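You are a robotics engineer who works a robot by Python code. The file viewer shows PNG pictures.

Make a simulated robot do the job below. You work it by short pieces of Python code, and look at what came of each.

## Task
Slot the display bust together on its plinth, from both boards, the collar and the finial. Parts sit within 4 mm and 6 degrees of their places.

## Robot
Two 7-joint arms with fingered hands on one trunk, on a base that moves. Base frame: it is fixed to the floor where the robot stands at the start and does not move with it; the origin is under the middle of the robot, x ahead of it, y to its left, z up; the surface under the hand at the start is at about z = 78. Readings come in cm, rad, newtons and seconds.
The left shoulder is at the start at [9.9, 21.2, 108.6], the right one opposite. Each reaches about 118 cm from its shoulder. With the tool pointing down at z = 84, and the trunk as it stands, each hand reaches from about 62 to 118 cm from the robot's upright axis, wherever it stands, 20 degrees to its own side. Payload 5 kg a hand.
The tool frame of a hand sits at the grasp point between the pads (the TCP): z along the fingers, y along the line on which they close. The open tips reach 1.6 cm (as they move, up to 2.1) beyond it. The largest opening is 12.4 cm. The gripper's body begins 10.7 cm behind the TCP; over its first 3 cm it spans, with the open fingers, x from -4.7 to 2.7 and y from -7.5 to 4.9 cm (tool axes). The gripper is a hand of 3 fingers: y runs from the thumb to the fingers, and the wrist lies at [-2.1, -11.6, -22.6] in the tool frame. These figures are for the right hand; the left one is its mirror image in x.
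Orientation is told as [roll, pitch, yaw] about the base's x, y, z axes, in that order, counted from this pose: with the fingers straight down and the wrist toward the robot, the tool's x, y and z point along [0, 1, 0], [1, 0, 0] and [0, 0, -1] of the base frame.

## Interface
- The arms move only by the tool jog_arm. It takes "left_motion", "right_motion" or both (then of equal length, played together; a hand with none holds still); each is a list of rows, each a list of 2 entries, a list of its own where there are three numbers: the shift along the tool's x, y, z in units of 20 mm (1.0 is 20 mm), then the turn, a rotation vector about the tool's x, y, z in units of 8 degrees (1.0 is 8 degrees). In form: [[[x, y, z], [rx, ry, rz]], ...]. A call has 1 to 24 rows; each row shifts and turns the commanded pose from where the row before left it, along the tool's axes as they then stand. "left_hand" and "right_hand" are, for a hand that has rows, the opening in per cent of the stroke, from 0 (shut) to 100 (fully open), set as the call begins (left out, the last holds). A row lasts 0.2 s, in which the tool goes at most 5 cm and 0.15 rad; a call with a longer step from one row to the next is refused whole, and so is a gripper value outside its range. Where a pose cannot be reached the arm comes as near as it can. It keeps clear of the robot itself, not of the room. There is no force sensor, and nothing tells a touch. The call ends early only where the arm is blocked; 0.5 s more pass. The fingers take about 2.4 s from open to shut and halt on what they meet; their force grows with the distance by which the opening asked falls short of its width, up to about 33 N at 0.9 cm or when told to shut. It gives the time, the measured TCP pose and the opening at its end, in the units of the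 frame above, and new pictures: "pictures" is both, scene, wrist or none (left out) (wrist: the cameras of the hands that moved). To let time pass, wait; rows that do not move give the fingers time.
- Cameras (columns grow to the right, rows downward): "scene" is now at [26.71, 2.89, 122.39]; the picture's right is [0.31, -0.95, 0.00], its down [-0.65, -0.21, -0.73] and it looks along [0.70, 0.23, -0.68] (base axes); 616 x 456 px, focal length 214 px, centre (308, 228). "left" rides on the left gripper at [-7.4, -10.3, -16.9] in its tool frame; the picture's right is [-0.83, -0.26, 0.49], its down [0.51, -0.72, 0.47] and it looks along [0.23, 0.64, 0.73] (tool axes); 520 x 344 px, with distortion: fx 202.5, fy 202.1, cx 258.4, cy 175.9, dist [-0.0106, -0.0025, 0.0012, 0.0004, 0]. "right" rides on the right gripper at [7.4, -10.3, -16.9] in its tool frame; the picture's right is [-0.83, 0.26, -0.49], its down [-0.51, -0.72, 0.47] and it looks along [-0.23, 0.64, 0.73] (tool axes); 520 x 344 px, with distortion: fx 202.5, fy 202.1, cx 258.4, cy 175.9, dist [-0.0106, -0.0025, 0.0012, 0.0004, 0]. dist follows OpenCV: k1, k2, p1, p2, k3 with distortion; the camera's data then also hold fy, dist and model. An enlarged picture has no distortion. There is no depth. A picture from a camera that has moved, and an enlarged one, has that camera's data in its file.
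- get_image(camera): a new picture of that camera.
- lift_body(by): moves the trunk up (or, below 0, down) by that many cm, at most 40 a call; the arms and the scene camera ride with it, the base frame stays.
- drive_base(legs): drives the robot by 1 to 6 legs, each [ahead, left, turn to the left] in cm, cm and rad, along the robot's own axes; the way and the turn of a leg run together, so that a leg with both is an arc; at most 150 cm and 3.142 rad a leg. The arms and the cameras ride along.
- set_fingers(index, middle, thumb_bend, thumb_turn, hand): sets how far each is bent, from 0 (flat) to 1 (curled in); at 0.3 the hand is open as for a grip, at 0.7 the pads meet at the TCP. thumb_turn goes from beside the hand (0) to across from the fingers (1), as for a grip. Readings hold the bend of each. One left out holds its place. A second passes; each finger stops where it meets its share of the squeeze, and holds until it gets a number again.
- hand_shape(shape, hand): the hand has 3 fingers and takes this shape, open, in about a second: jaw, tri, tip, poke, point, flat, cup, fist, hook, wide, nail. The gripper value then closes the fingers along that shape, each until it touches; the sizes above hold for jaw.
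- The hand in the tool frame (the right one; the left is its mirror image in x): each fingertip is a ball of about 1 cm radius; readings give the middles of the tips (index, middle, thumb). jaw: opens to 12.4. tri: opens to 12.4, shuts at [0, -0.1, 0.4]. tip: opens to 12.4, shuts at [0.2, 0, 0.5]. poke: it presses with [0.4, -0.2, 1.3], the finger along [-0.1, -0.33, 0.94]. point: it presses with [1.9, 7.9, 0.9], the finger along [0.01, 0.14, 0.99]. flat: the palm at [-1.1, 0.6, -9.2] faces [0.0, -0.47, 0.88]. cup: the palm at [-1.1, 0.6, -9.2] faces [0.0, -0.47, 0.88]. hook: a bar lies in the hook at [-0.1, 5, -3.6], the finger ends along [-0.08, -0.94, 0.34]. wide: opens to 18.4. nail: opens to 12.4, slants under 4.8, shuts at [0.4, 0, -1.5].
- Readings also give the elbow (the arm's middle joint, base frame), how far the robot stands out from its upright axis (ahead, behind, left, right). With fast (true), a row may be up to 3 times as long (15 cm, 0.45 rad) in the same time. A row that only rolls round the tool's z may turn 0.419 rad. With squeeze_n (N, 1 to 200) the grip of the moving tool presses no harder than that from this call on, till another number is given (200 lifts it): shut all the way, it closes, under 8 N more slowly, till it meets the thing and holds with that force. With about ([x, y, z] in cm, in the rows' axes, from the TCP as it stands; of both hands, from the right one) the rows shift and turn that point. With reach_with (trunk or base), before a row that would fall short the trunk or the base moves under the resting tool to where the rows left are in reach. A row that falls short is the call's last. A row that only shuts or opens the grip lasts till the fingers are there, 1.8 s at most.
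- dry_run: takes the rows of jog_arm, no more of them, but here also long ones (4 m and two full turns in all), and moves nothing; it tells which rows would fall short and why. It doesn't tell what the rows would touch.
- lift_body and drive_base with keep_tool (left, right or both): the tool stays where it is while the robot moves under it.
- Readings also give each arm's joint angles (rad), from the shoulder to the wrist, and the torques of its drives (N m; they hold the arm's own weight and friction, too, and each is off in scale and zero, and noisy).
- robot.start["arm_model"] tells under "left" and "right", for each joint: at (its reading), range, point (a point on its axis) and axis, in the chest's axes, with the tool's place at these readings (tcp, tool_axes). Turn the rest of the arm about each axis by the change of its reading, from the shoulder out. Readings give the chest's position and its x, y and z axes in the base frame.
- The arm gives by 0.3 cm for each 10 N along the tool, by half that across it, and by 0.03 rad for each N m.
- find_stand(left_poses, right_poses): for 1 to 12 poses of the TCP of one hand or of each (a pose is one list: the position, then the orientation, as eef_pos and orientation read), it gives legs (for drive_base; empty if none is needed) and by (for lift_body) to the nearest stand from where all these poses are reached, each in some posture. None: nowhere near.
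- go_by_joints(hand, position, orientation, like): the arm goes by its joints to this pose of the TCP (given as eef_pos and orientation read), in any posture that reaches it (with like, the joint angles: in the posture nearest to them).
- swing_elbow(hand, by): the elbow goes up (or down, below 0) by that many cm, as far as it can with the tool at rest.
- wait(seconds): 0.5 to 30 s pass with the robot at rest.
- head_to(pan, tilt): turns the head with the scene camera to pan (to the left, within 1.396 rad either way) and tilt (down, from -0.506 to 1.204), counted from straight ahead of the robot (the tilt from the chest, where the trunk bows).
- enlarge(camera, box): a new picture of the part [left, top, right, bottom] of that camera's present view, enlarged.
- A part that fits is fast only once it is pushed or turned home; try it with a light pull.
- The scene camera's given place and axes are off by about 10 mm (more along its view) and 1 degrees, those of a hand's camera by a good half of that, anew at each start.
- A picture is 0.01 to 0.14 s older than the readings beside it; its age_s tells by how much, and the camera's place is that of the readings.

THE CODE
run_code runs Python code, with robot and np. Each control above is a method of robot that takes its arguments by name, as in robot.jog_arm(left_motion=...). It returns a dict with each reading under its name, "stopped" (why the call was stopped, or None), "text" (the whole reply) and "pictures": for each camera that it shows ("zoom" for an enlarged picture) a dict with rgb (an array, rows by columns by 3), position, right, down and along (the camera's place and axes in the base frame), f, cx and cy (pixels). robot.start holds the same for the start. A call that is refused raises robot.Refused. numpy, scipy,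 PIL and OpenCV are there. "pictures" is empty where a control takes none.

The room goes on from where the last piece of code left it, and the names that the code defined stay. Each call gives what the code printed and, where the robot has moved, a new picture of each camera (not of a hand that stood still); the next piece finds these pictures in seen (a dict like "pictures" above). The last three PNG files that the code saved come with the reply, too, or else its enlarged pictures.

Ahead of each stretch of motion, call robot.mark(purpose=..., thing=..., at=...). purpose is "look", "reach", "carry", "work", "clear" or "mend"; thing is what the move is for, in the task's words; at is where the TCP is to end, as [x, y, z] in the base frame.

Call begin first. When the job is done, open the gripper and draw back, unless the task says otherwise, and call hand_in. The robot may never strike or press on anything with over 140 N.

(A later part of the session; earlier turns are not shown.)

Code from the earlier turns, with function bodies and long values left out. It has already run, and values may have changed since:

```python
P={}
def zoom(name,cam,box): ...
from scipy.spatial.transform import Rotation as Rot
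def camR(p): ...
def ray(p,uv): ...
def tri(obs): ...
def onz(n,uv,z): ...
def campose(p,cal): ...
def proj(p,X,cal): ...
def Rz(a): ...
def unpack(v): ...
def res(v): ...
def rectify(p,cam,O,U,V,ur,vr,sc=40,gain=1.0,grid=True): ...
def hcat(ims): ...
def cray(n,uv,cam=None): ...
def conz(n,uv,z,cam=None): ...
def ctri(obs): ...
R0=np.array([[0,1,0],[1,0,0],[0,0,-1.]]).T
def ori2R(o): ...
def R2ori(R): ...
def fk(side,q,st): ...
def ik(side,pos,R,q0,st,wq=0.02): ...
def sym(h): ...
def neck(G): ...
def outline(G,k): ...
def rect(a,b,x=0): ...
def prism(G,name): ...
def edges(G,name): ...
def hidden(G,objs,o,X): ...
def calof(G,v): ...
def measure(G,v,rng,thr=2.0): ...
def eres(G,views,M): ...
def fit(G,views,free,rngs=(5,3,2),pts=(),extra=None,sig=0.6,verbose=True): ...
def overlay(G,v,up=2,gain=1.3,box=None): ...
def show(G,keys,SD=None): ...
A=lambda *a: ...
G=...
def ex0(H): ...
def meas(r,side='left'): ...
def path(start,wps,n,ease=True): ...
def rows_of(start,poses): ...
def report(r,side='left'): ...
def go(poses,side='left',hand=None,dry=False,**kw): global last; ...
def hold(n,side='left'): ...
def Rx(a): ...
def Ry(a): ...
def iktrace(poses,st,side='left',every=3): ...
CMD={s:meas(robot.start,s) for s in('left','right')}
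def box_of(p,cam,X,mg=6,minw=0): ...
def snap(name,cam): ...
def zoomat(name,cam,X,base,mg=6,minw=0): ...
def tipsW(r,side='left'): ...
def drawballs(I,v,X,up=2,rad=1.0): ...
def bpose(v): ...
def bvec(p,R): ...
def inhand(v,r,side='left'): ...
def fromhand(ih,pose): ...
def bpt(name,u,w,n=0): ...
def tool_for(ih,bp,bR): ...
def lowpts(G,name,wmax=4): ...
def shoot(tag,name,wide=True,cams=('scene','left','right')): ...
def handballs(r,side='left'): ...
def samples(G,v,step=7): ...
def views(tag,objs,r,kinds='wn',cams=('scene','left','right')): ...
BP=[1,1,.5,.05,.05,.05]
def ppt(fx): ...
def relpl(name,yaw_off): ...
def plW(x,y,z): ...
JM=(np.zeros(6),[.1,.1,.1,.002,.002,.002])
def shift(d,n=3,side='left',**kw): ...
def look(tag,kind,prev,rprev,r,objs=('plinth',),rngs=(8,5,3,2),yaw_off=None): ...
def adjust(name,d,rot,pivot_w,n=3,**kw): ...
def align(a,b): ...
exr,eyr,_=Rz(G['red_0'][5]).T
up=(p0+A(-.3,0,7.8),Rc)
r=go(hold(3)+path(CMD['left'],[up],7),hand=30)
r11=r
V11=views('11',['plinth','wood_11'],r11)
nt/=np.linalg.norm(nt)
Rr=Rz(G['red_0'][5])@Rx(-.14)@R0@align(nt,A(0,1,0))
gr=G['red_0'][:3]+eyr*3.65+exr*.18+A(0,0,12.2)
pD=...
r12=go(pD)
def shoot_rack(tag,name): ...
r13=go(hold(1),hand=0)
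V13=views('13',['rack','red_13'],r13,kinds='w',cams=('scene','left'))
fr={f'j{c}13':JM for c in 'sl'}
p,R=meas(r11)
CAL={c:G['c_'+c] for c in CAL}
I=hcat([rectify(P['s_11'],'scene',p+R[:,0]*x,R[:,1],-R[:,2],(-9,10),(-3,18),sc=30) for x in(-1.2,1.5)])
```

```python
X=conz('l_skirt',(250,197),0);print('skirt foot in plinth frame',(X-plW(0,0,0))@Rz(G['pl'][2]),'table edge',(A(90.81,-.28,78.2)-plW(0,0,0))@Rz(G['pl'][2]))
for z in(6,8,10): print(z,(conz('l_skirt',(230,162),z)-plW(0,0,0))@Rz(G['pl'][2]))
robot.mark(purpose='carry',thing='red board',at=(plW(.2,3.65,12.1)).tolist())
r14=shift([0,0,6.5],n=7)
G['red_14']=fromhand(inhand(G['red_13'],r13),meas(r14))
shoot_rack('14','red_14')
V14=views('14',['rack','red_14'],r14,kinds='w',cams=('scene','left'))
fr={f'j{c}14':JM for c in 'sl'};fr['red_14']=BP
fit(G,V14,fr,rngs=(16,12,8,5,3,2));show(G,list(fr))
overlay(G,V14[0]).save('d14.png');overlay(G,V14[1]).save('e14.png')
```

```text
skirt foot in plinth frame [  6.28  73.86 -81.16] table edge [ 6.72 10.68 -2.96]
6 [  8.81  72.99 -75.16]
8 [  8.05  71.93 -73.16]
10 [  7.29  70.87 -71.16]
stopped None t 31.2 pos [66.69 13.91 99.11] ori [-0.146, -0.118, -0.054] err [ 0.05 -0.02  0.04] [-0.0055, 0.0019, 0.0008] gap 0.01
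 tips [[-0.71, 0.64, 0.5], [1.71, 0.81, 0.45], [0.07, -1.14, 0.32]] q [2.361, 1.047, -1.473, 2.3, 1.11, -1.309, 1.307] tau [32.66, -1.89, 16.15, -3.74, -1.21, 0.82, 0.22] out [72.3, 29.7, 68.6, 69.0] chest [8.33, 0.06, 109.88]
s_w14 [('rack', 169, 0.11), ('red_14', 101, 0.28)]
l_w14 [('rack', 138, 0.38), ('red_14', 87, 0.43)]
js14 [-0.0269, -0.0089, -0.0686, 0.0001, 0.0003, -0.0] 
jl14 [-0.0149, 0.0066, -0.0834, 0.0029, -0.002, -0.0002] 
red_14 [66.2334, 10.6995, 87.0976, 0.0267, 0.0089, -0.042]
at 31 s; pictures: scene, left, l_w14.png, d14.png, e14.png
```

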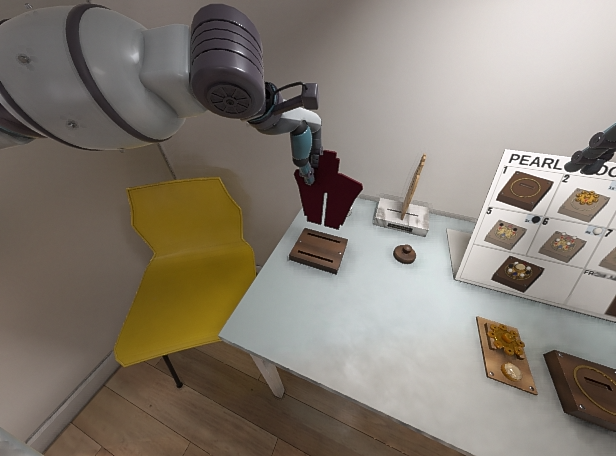

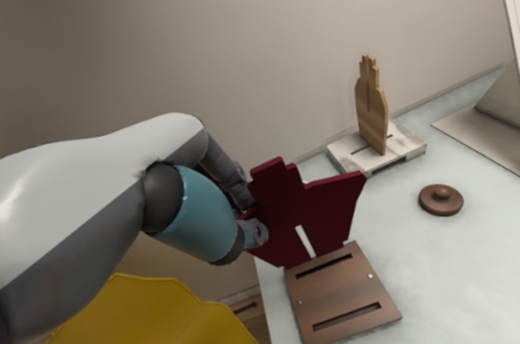

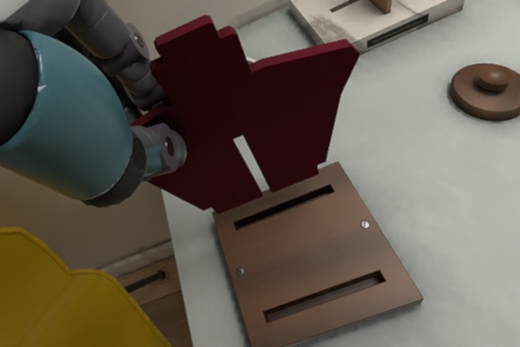

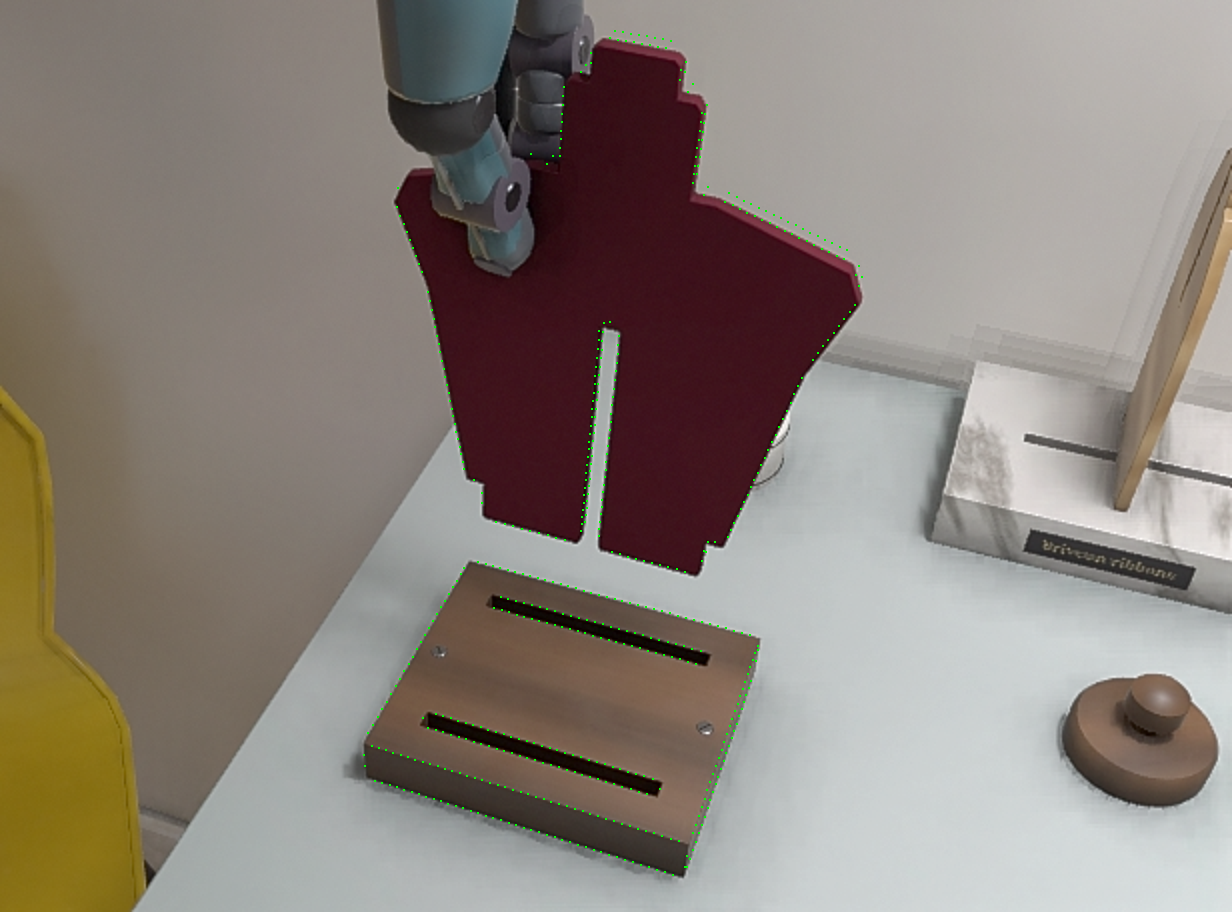

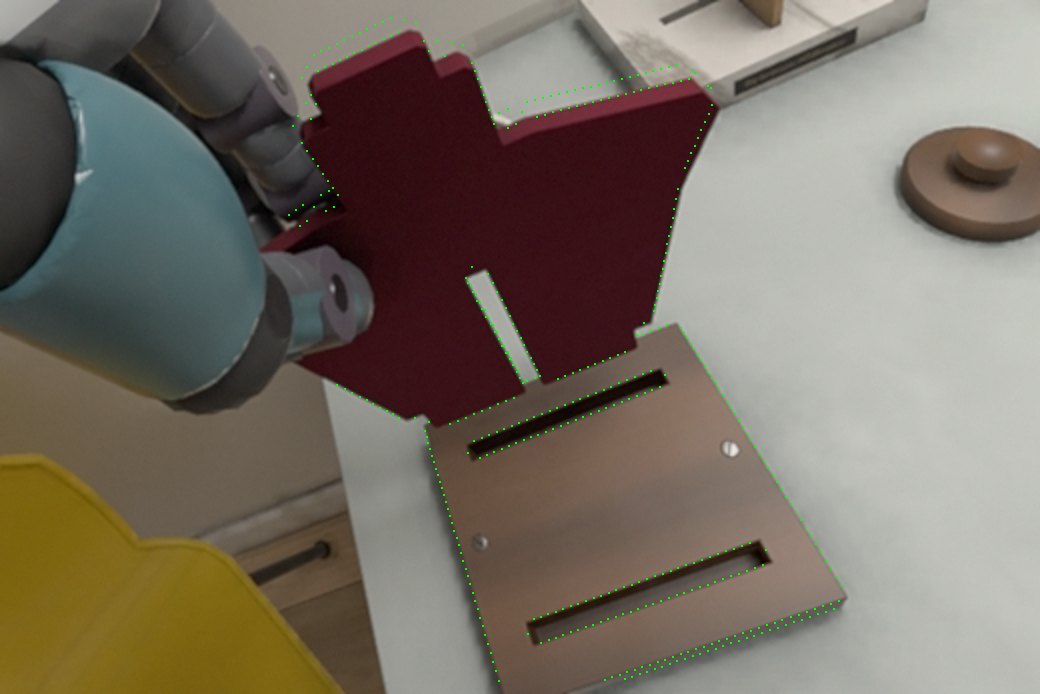

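```python
def score(G,V,name):
    n=0
    for v in V:
        ms=[m for m in measure(G,v,2.5,thr=3) if m['name']==name]
        for e in eres(G,[v],[ms]): n+=np.exp(-(e/.8)**2).sum()
    return n
def multifit(V,fr,name,seeds,rngs=(5,3,2),piv=12):
    best=None;G0={k:G[k].copy() for k in fr}
    for sd in seeds:
        H=dict(G);H.update({k:v.copy() for k,v in G0.items()})
        p,R=bpose(H[name]);dR=R@Rot.from_euler('xyz',sd[3:]).as_matrix();pv=p+R@A(0,0,piv)
        H[name]=bvec(pv+R@A(*sd[:3])-dR@A(0,0,piv),dR)
        fit(H,V,fr,rngs=rngs,verbose=False);s=score(H,V,name);print(round(s),H[name].round(3).tolist())
        if best is None or s>best[0]: best=(s,H)
    G.update({k:best[1][k] for k in fr});fit(G,V,fr,rngs=(2,))
G['red_14']=fromhand(inhand(G['red_13'],r13),meas(r14));G['js14']*=0;G['jl14']*=0
multifit(V14,fr,'red_14',[(0,0,0,.02,0,0),(0,0,0,.02,-.02,0),(-.1,0,-.1,.02,-.01,.02)])
fr2=dict(fr,rt=.2,cb=.1);fit(G,V14,fr2,rngs=(2.5,2));show(G,list(fr2))
overlay(G,V14[0]).save('d14.png');overlay(G,V14[1]).save('e14.png')
```

```text
126 [66.234, 10.7, 87.096, 0.027, 0.009, -0.042]
127 [66.232, 10.699, 87.1, 0.027, 0.009, -0.042]
199 [66.354, 10.75, 86.882, 0.03, -0.007, -0.056]
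s_w14 [('rack', 169, 0.1), ('red_14', 108, 0.11)]
l_w14 [('rack', 137, 0.14), ('red_14', 110, 0.19)]
s_w14 [('rack', 169, 0.1), ('red_14', 108, 0.11)]
l_w14 [('rack', 138, 0.15), ('red_14', 110, 0.19)]
js14 [-0.0386, 0.031, -0.0591, 0.0007, 0.0004, -0.0006] 
jl14 [-0.0764, -0.1254, -0.142, 0.0013, -0.0006, 0.0013] 
red_14 [66.3536, 10.7501, 86.8818, 0.0301, -0.0072, -0.0562] 
rt [4.4997] 
cb [0.2]
at 31 s; pictures: d14.png, e14.png
```

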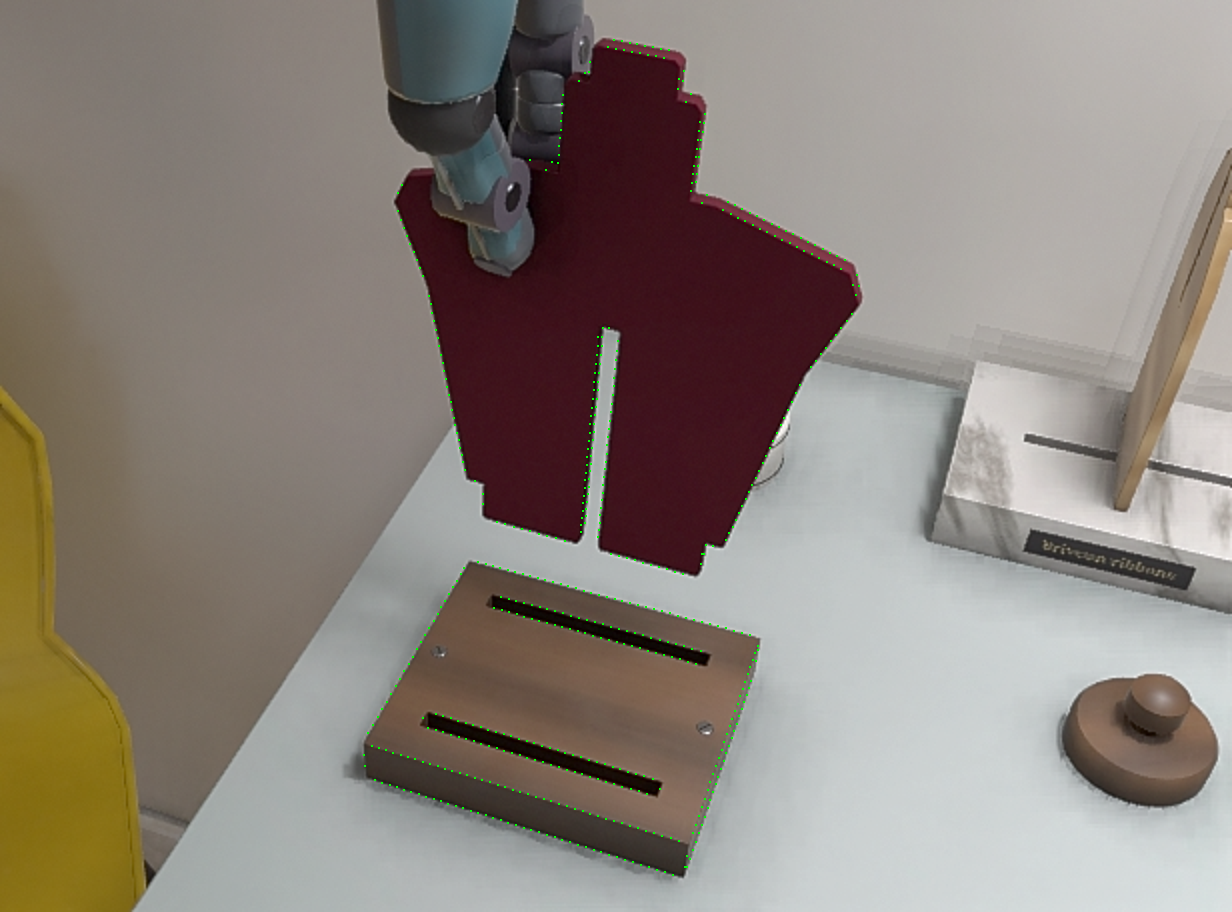

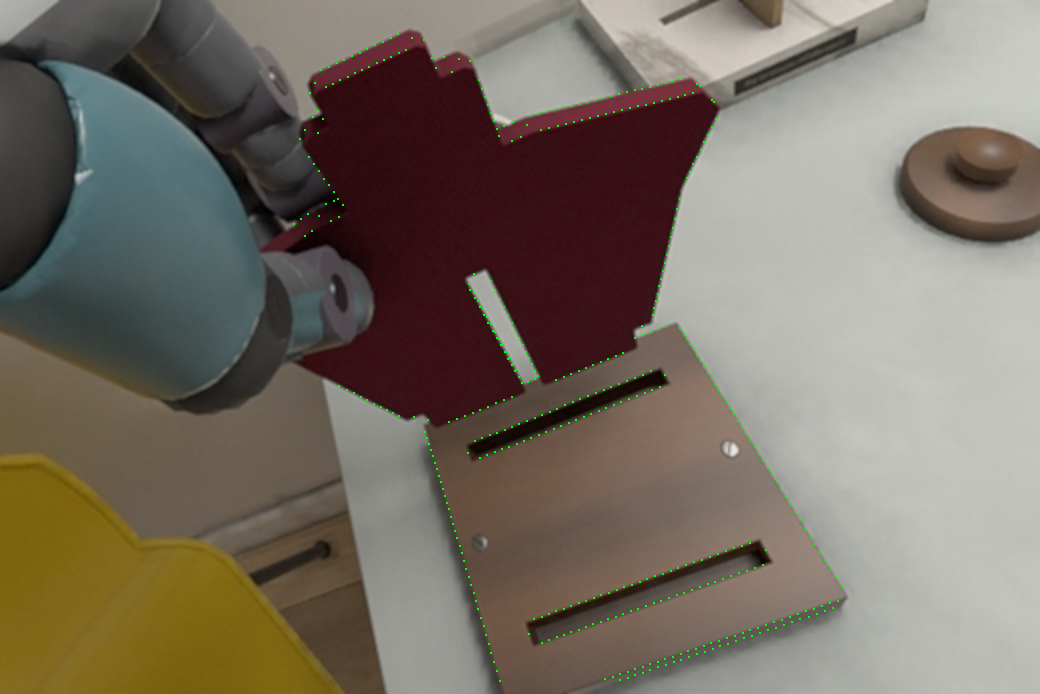

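```python
IH=inhand(G['red_14'],r14);Rp=Rz(G['pl'][2])
wps=[tool_for(IH,A(69,6,96),Rp@Rx(.015)),tool_for(IH,A(74,-2,103),Rp),tool_for(IH,A(81,-9,103.7),Rp),tool_for(IH,plW(0,0,21.6),Rp)]
pE=path(CMD['left'],wps,20);go(pE,dry=True);print(pE[-1][0])
r15=go(pE)
G['red_15']=fromhand(IH,meas(r15))
def shoot2(tag,name,zc,half=6):
    for cam in('scene','left','right'):
        c=cam[0];snap(f'{c}_{tag}',cam);G[f'j{c}{tag}']=np.zeros(6)
        zoomat(f'{c}_w{tag}',cam,np.r_[edges(G,'plinth'),edges(G,name)],f'{c}_{tag}',mg=4)
        zoomat(f'{c}_p{tag}',cam,edges(G,'plinth'),f'{c}_{tag}',mg=3)
    for cam in('scene','left','right'):
        c=cam[0];zoomat(f'{c}_n{tag}',cam,[plW(a,b,zc+d) for a in(-3,3) for b in(-half,half) for d in(-4,4)],f'{c}_{tag}',mg=3)
shoot2('15','red_15',19.5)
```

```text
max step 2.4952961470083252 0.003978625271778721
every row is in reach
left fingertips at the last pose, as now bent (base frame): [[84.6, -7.7, 114.5], [84.9, -5.3, 114.2], [82.8, -6.9, 114.3]]
[ 83.91  -7.   114.88]
stopped None t 35.6 pos [ 83.93  -6.97 114.77] ori [-0.176, -0.108, -0.061] err [ 0.02  0.03 -0.11] [0.0004, 0.0027, -0.004] gap 0.01
 tips [[-0.78, 0.74, 0.5], [1.48, 0.9, 0.55], [0.07, -1.14, 0.32]] q [2.517, 0.445, -1.433, 1.599, 1.251, -1.358, 1.189] tau [46.07, 1.33, 17.78, -3.59, -1.25, 1.12, 0.34] out [89.7, 29.7, 46.7, 69.0] chest [8.32, -0.13, 109.81]
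at 36 s; pictures: scene, left, s_n15.png, l_n15.png, r_n15.png
```

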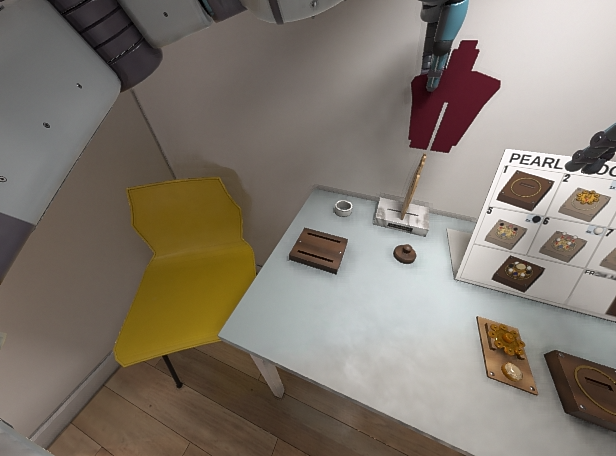

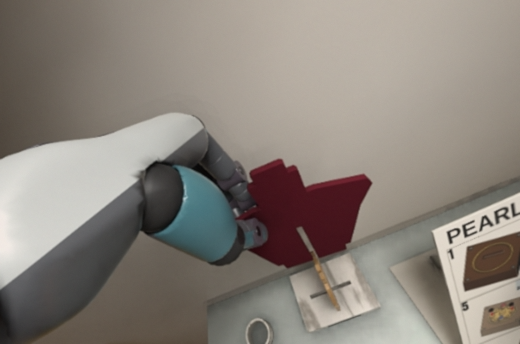

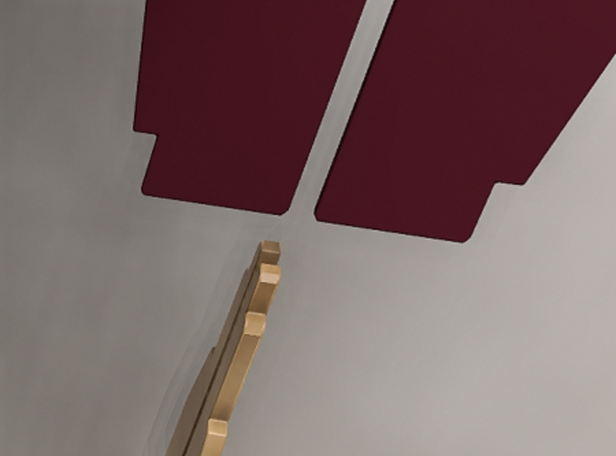

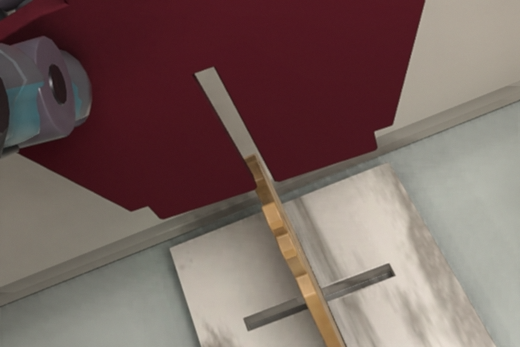

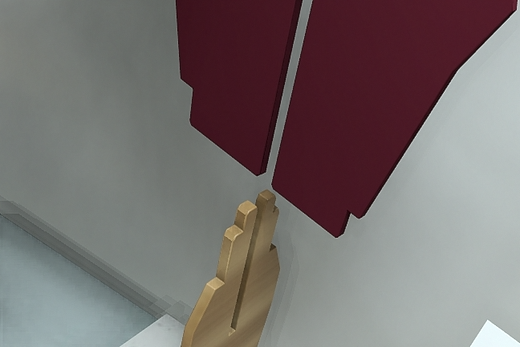

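```python
def fit_red(tag,r,seeds=((0,0,0,0,0,0),),pts=None,wood='wood_11'):
    name='red_'+tag;V=views(tag,['plinth',wood,name],r,kinds='wpn')
    fj={f'j{c}{tag}':JM for c in 'slr'}
    Vs=[dict(v,objs=['plinth',wood],occ=[name]) for v in V]
    fit(G,Vs,fj,rngs=(10,6,3),verbose=False)
    if pts:
        vd={v['pic']:v for v in V};fit(G,V,{name:[3,3,3,.3,.3,.3]},rngs=(0,),pts=[(vd[n],bpt(name,u,w,s),uv,1.5) for n,u,w,s,uv in pts],verbose=False);relpl(name,0)
    fr=dict(fj);fr[name]=BP
    multifit(V,fr,name,seeds)
    fr[wood+'x']=None;del fr[wood+'x']
    show(G,list(fr));relpl(name,0);return V
V15=fit_red('15',r15,pts=[('s_n15',5.2,0,-1,(133,130)),('s_n15',-5.2,0,-1,(524,185)),('l_n15',0,8.64,-1,(204,72)),('r_n15',5.2,0,-1,(181,78)),('r_n15',-5.2,0,-1,(352,214)),('l_n15',5.2,0,-1,(131,212))])
overlay(G,V15[0]).save('a15.png');hcat([overlay(G,V15[5]),overlay(G,V15[8])]).save('b15.png');overlay(G,V15[2]).save('c15.png')
```

```text
red_15 rot [-0.0198, 0.0102, -0.0994] tenon mid [-0.214, -0.282, 19.969] ends [0.232, 4.195, 19.88] [-0.659, -4.758, 20.058] shoulder [-0.191, -0.247, 21.842] top [0.033, 0.098, 40.329]
677 [83.392, -10.798, 102.945, -0.015, -0.005, -0.129]
s_w15 [('plinth', 76, 0.09), ('wood_11', 34, 0.14), ('red_15', 111, 0.19)]
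s_p15 [('plinth', 339, 0.11), ('wood_11', 91, 0.46)]
s_n15 [('wood_11', 143, 0.37), ('red_15', 141, 0.41)]
l_w15 [('plinth', 102, 0.3), ('wood_11', 21, 0.55), ('red_15', 114, 0.21)]
l_p15 [('plinth', 223, 0.25), ('wood_11', 68, 0.56), ('red_15', 44, 0.12)]
l_n15 [('plinth', 112, 0.21), ('wood_11', 59, 0.49), ('red_15', 109, 0.1)]
r_w15 [('plinth', 85, 0.22), ('wood_11', 56, 0.12), ('red_15', 81, 0.2)]
r_p15 [('plinth', 233, 0.1), ('wood_11', 83, 0.18)]
r_n15 [('plinth', 9, 0.11), ('wood_11', 100, 0.19), ('red_15', 191, 0.22)]
js15 [0.0342, -0.0246, 0.0084, -0.0001, -0.0002, 0.0003] 
jl15 [0.0268, -0.3179, -0.0644, -0.0001, 0.0009, 0.0004] 
jr15 [0.0488, -0.039, -0.0145, -0.0007, -0.0007, -0.0005] 
red_15 [83.3868, -10.7973, 102.946, -0.0149, -0.0056, -0.1287] 
red_15 rot [-0.0149, -0.0056, -0.0662] tenon mid [-0.028, -0.308, 19.915] ends [0.27, 4.181, 19.848] [-0.326, -4.798, 19.982] shoulder [-0.036, -0.28, 21.788] top [-0.122, 0.002, 40.278]
at 36 s; pictures: a15.png, c15.png
```

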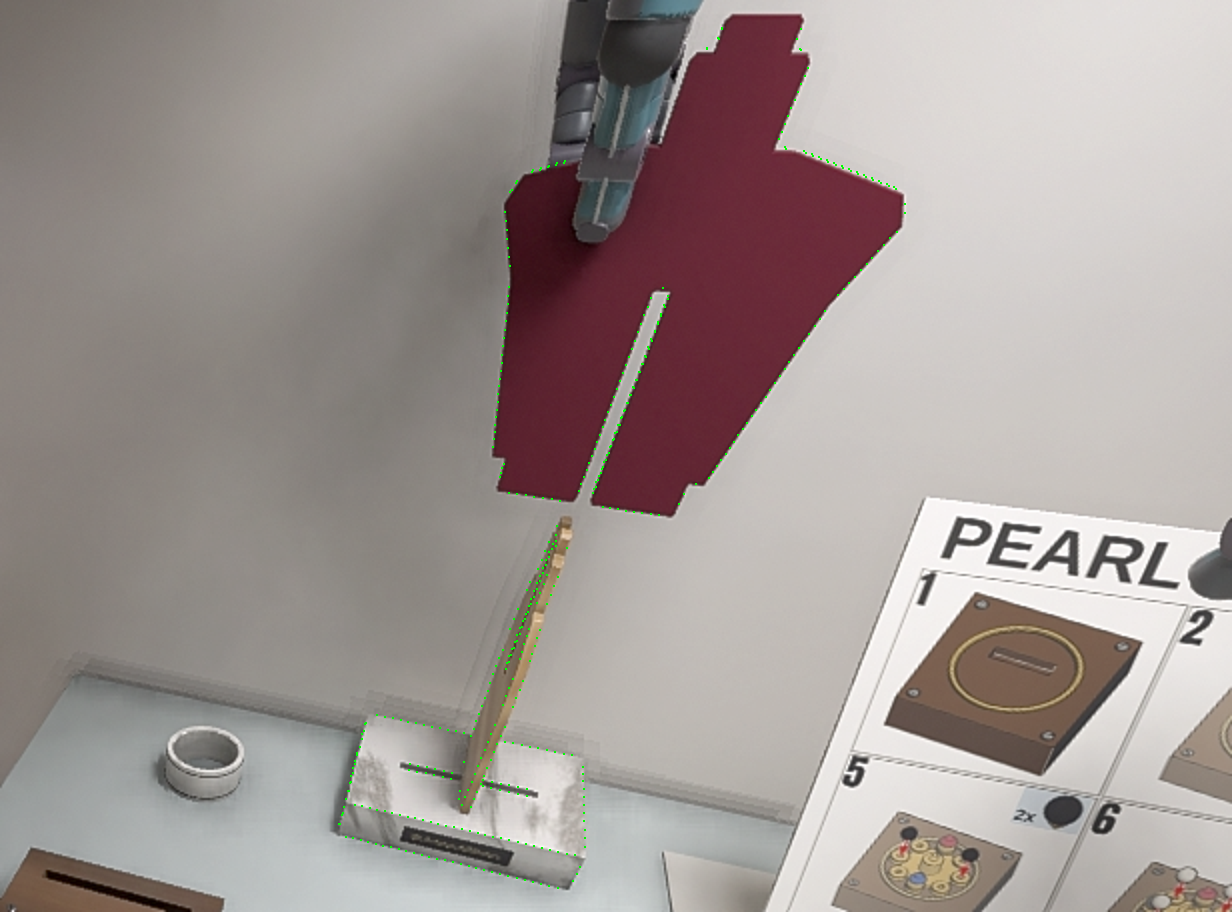

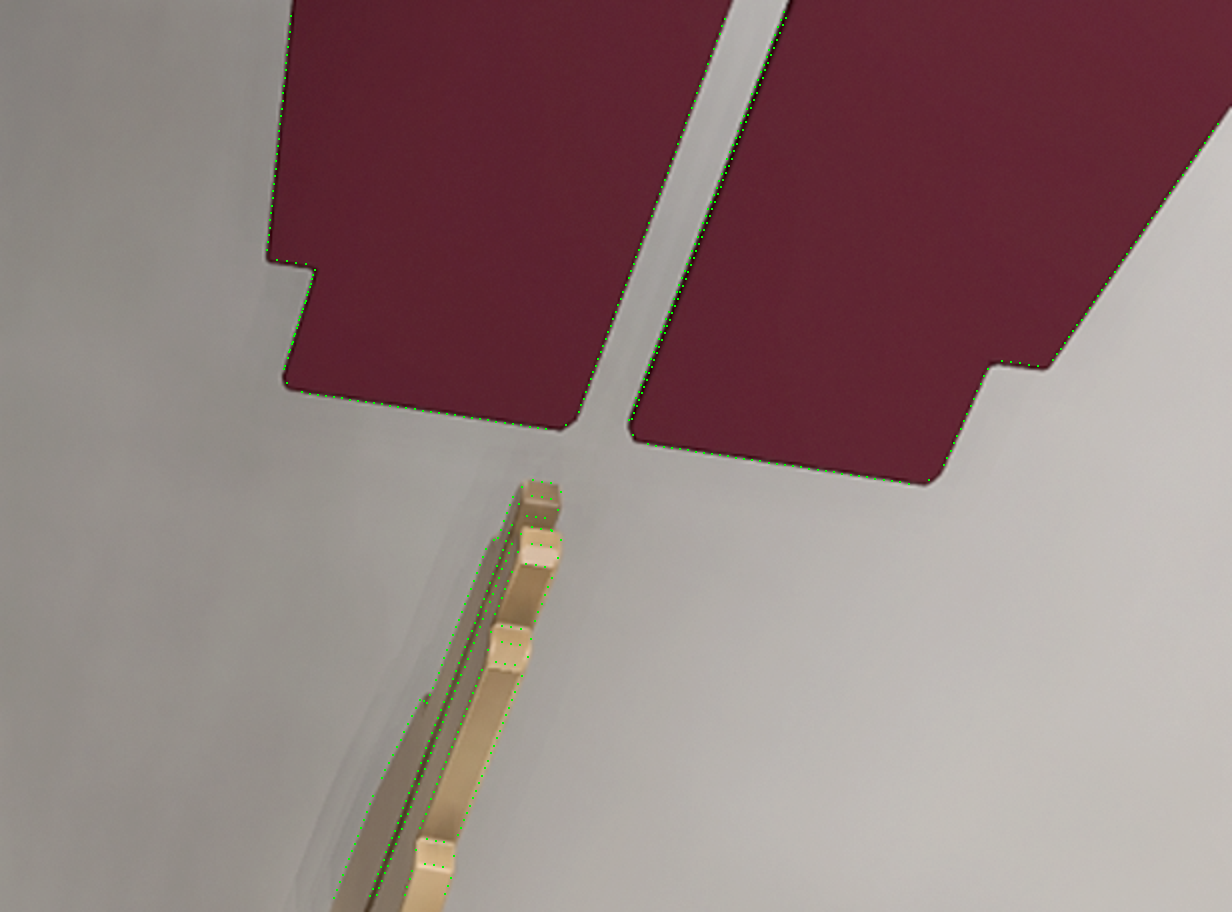

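```python
def step_red(tag,prev,rprev,tgt_xyz,pivot_w=-1.87,k=1.0,n=4,zc=19,seeds=((0,0,0,0,0,0),),extra_rot=(0,0,0)):
    bp,bR=bpose(G[prev]);Rp=Rz(G['pl'][2])
    rot=k*Rot.from_matrix(Rp.T@(Rp@bR.T)@Rp).as_rotvec()+np.array(extra_rot)
    d=Rp.T@(plW(*tgt_xyz)-(bp+bR@A(0,0,pivot_w)));print('d',d,'rot',rot.round(4).tolist())
    r=go(path(CMD['left'],[adjust(prev,d,rot,pivot_w)],n))
    return r,see_red(tag,prev,rprev,r,zc,seeds)
def see_red(tag,prev,rprev,r,zc,seeds=((0,0,0,0,0,0),)):
    G['red_'+tag]=fromhand(inhand(G[prev],rprev),meas(r));shoot2(tag,'red_'+tag,zc)
    return fit_red(tag,r,seeds)
SEEDS=((0,0,0,0,0,0),(0,0,0,0,.015,.02),(0,0,0,0,-.015,-.02))
r16,V16=step_red('16','red_15',r15,(0,0,18.9),seeds=SEEDS)
overlay(G,V16[2]).save('c16.png');hcat([overlay(G,V16[5]),overlay(G,V16[8])]).save('b16.png')
```

```text
d [ 0.03  0.31 -1.02] rot [0.0151, 0.0051, 0.0662]
stopped None t 36.7 pos [ 83.83  -6.86 113.69] ori [-0.159, -0.104, 0.009] err [ 0.06  0.02 -0.23] [0.0019, 0.0021, 0.0015] gap 0.01
 tips [[-0.78, 0.74, 0.5], [1.53, 0.94, 0.35], [0.14, -1.19, 0.34]] q [2.522, 0.431, -1.454, 1.607, 1.222, -1.405, 1.26] tau [47.5, 1.41, 17.55, -3.99, -1.35, 0.9, 0.27] out [89.5, 29.7, 46.0, 69.0] chest [8.31, -0.14, 109.81]
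673 [83.578, -10.319, 101.877, 0.015, -0.001, -0.044]
510 [83.446, -10.333, 101.939, 0.012, 0.018, -0.048]
499 [83.604, -10.334, 101.849, 0.013, -0.022, -0.044]
s_w16 [('plinth', 80, 0.11), ('wood_11', 35, 0.13), ('red_16', 105, 0.17)]
s_p16 [('plinth', 339, 0.1), ('wood_11', 90, 0.46)]
s_n16 [('wood_11', 159, 0.49), ('red_16', 225, 0.31)]
l_w16 [('plinth', 107, 0.35), ('wood_11', 36, 0.4), ('red_16', 120, 0.18)]
l_p16 [('plinth', 243, 0.33), ('wood_11', 90, 0.5), ('red_16', 49, 0.1)]
l_n16 [('plinth', 125, 0.3), ('wood_11', 72, 0.49), ('red_16', 106, 0.1)]
r_w16 [('plinth', 85, 0.24), ('wood_11', 55, 0.17), ('red_16', 95, 0.2)]
r_p16 [('plinth', 233, 0.09), ('wood_11', 83, 0.17)]
r_n16 [('plinth', 12, 0.05), ('wood_11', 98, 0.16), ('red_16', 128, 0.25)]
js16 [0.0128, -0.0196, 0.0019, -0.0, 0.0, 0.0003] 
jl16 [0.0307, -0.3489, -0.0861, -0.0013, 0.0001, 0.0006] 
jr16 [0.062, -0.025, -0.0291, -0.0004, -0.0008, -0.0005] 
red_16 [83.5762, -10.3176, 101.876, 0.0154, -0.0008, -0.0441] 
red_16 rot [0.0154, -0.0008, 0.0184] tenon mid [0.124, 0.24, 18.845] ends [0.041, 4.738, 18.914] [0.207, -4.259, 18.776] shoulder [0.123, 0.211, 20.718] top [0.112, -0.074, 39.208]
at 37 s; pictures: scene, left, l_n16.png, r_n16.png, c16.png
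```

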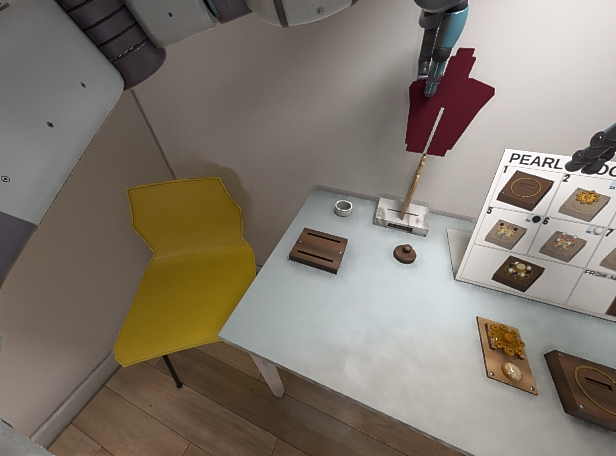

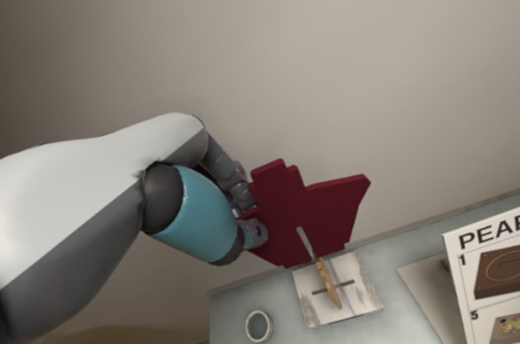

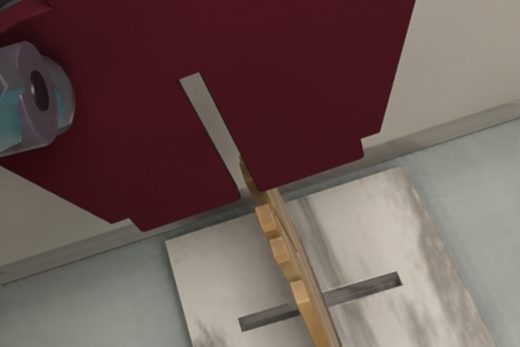

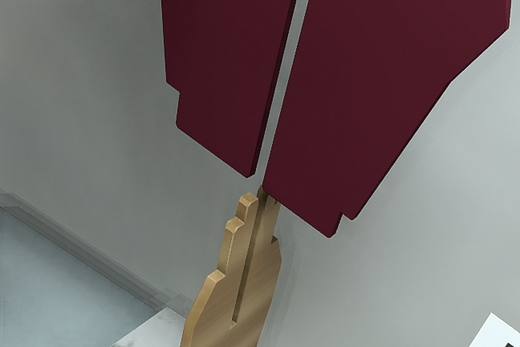

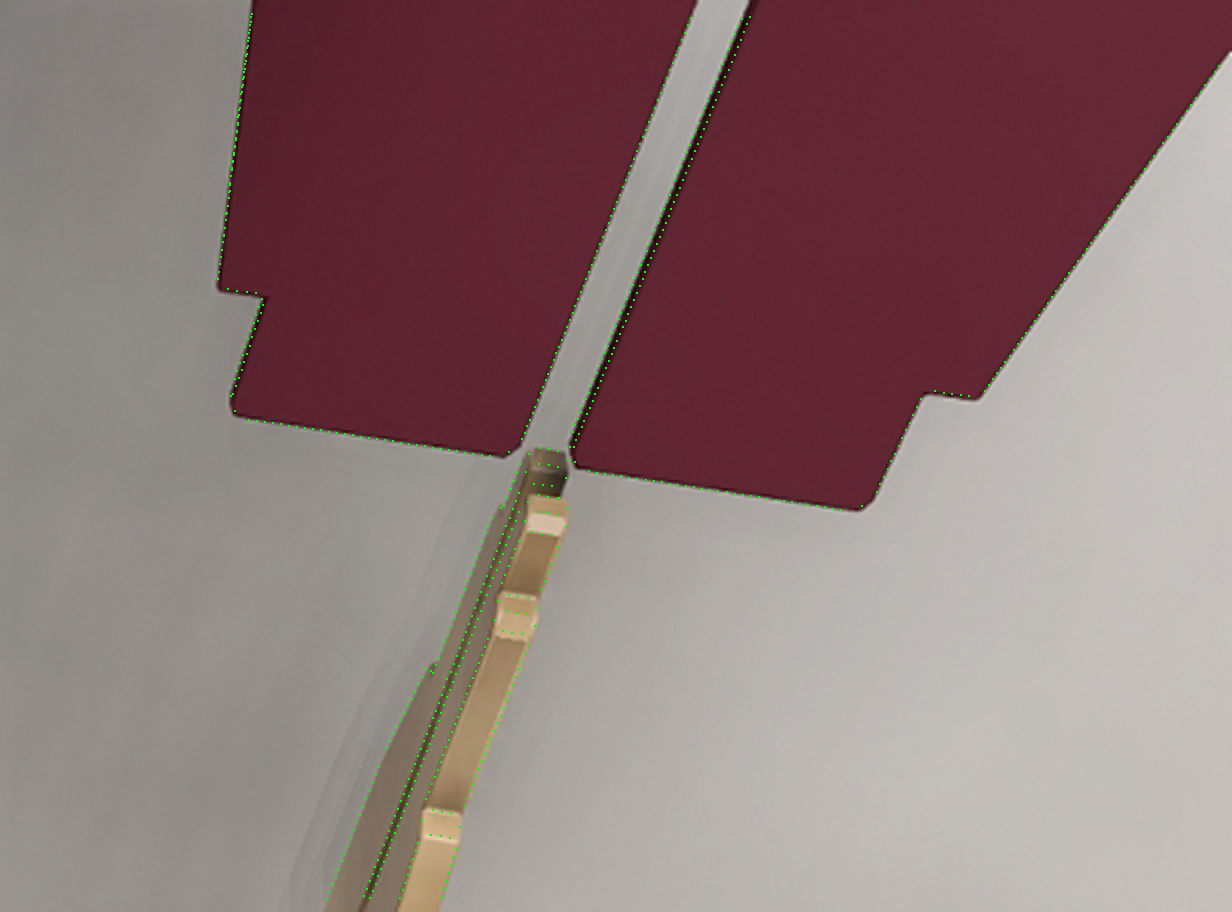

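```python
t1=adjust('red_16',[-.11,-.2,-.1],[-.011,0,-.012],-1.87);t2=(t1[0]+A(0,0,-1.6),t1[1])
r17=go(path(CMD['left'],[t1],2)+path(t1,[t2],4))
V17=see_red('17','red_16',r16,r17,18,SEEDS)
overlay(G,V17[2]).save('c17.png')
```

```text
stopped None t 38.3 pos [ 83.76  -6.91 112.14] ori [-0.173, -0.101, -0.003] err [ 0.07  0.01 -0.04] [-0.0011, 0.0044, 0.0001] gap 0.01
 tips [[-0.78, 0.74, 0.5], [1.53, 0.94, 0.35], [0.14, -1.19, 0.34]] q [2.505, 0.445, -1.464, 1.63, 1.215, -1.372, 1.274] tau [46.55, 0.6, 17.85, -3.78, -1.34, 0.97, 0.27] out [89.5, 29.7, 46.5, 69.0] chest [8.33, 0.06, 109.6]
655 [83.447, -10.662, 100.183, -0.002, 0.001, -0.058]
653 [83.447, -10.662, 100.184, -0.003, 0.002, -0.057]
590 [83.514, -10.618, 100.158, -0.001, 0.004, -0.057]
s_w17 [('plinth', 87, 0.12), ('wood_11', 41, 0.18), ('red_17', 77, 0.17)]
s_p17 [('plinth', 338, 0.11), ('wood_11', 90, 0.47)]
s_n17 [('wood_11', 165, 0.44), ('red_17', 207, 0.22)]
l_w17 [('plinth', 98, 0.37), ('wood_11', 34, 0.47), ('red_17', 107, 0.26)]
l_p17 [('plinth', 235, 0.27), ('wood_11', 71, 0.61), ('red_17', 52, 0.1)]
l_n17 [('plinth', 123, 0.18), ('wood_11', 64, 0.68), ('red_17', 107, 0.12)]
r_w17 [('plinth', 85, 0.21), ('wood_11', 52, 0.13), ('red_17', 101, 0.19)]
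r_p17 [('plinth', 233, 0.09), ('wood_11', 84, 0.15)]
r_n17 [('plinth', 15, 0.09), ('wood_11', 100, 0.16), ('red_17', 135, 0.27)]
js17 [0.0054, -0.0221, 0.0337, -0.0001, 0.0004, 0.0002] 
jl17 [-0.0012, -0.2644, -0.117, -0.0002, -0.0004, 0.001] 
jr17 [0.0821, -0.0623, -0.0737, -0.001, -0.0008, -0.0008] 
red_17 [83.4382, -10.6614, 100.1846, -0.0025, 0.0009, -0.0575] 
red_17 rot [-0.0025, 0.0009, 0.005] tenon mid [0.005, -0.146, 17.153] ends [-0.018, 4.354, 17.142] [0.027, -4.645, 17.164] shoulder [0.006, -0.141, 19.027] top [0.023, -0.095, 37.519]
at 38 s; pictures: scene, left, l_n17.png, r_n17.png, c17.png
```

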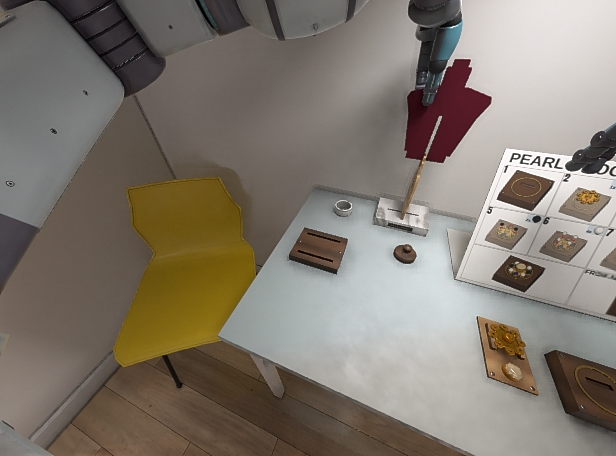

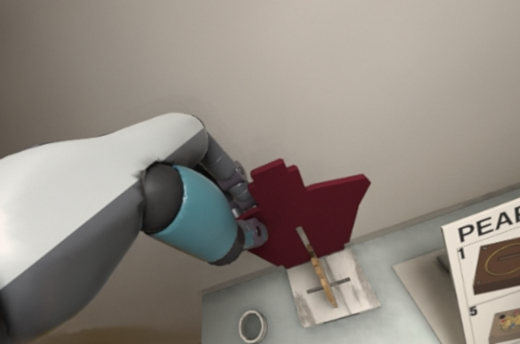

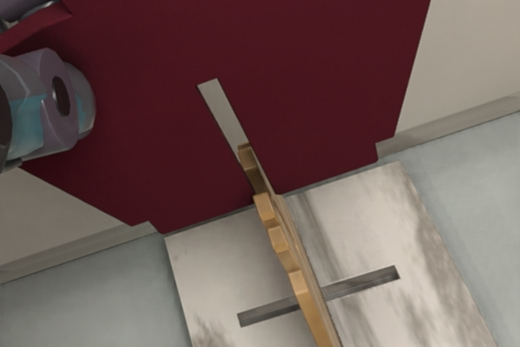

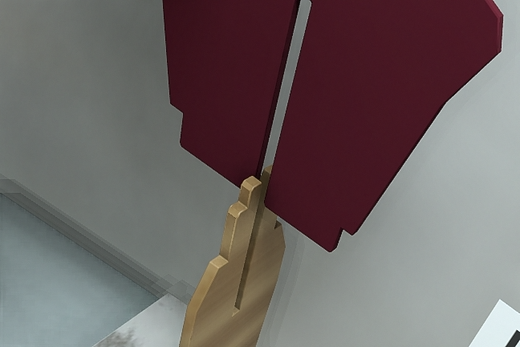

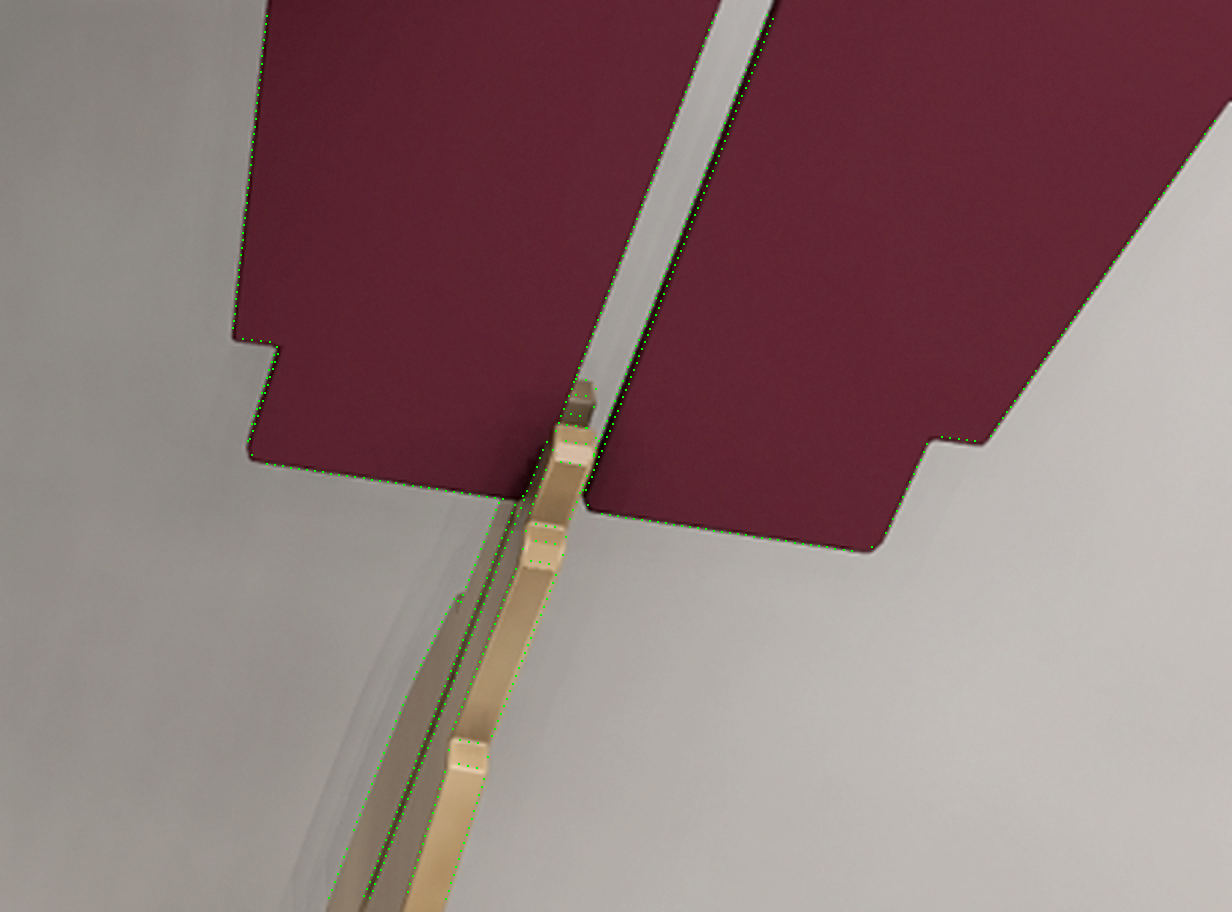

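```python
t1=adjust('red_17',[0,.12,-.8],[.002,0,-.003],-1.87);t2=(t1[0]+A(0,0,-7.3),t1[1])
r18=go(path(CMD['left'],[t1,t2],12))
V18=see_red('18','red_17',r17,r18,12,SEEDS)
overlay(G,V18[2]).save('c18.png')
```

```text
stopped None t 41.2 pos [ 83.66  -6.64 104.06] ori [-0.173, -0.101, -0.003] err [-0.05  0.19 -0.03] [-0.003, 0.0045, 0.0031] gap 0.01
 tips [[-0.78, 0.74, 0.5], [1.53, 0.94, 0.35], [0.03, -1.21, 0.33]] q [2.417, 0.473, -1.513, 1.709, 1.114, -1.316, 1.347] tau [46.19, 1.01, 18.26, -2.45, -1.3, 0.79, 0.22] out [89.5, 29.7, 47.4, 69.0] chest [8.25, 0.01, 109.82]
490 [83.449, -10.473, 92.155, -0.001, 0.001, -0.055]
504 [83.472, -10.472, 92.062, -0.002, 0.003, -0.055]
489 [83.449, -10.472, 92.156, -0.001, 0.001, -0.055]
s_w18 [('plinth', 109, 0.12), ('wood_11', 63, 0.26), ('red_18', 72, 0.2)]
s_p18 [('plinth', 344, 0.12), ('wood_11', 90, 0.62)]
s_n18 [('plinth', 28, 0.17), ('wood_11', 196, 0.3), ('red_18', 114, 0.4)]
l_w18 [('plinth', 106, 0.37), ('wood_11', 35, 0.61), ('red_18', 114, 0.17)]
l_p18 [('plinth', 201, 0.28), ('wood_11', 68, 0.47), ('red_18', 50, 0.16)]
l_n18 [('plinth', 99, 0.35), ('wood_11', 63, 0.48), ('red_18', 88, 0.17)]
r_w18 [('plinth', 85, 0.2), ('wood_11', 29, 0.2), ('red_18', 86, 0.19)]
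r_p18 [('plinth', 233, 0.11), ('wood_11', 63, 0.21), ('red_18', 17, 1.1)]
r_n18 [('plinth', 71, 0.14), ('wood_11', 85, 0.29), ('red_18', 98, 0.35)]
js18 [-0.0936, -0.0257, 0.0468, -0.0001, 0.0016, 0.0004] 
jl18 [0.0099, -0.24, -0.0026, -0.0011, 0.0003, 0.0008] 
jr18 [0.0111, -0.0369, -0.0201, -0.0007, -0.0002, -0.0002] 
red_18 [83.4736, -10.474, 92.06, -0.0018, 0.0029, -0.0544] 
red_18 rot [-0.0018, 0.0029, 0.008] tenon mid [0.025, 0.045, 9.029] ends [-0.012, 4.544, 9.02] [0.061, -4.455, 9.037] shoulder [0.03, 0.048, 10.902] top [0.083, 0.082, 29.394]
at 41 s; pictures: scene, left, l_n18.png, r_n18.png, c18.png
```

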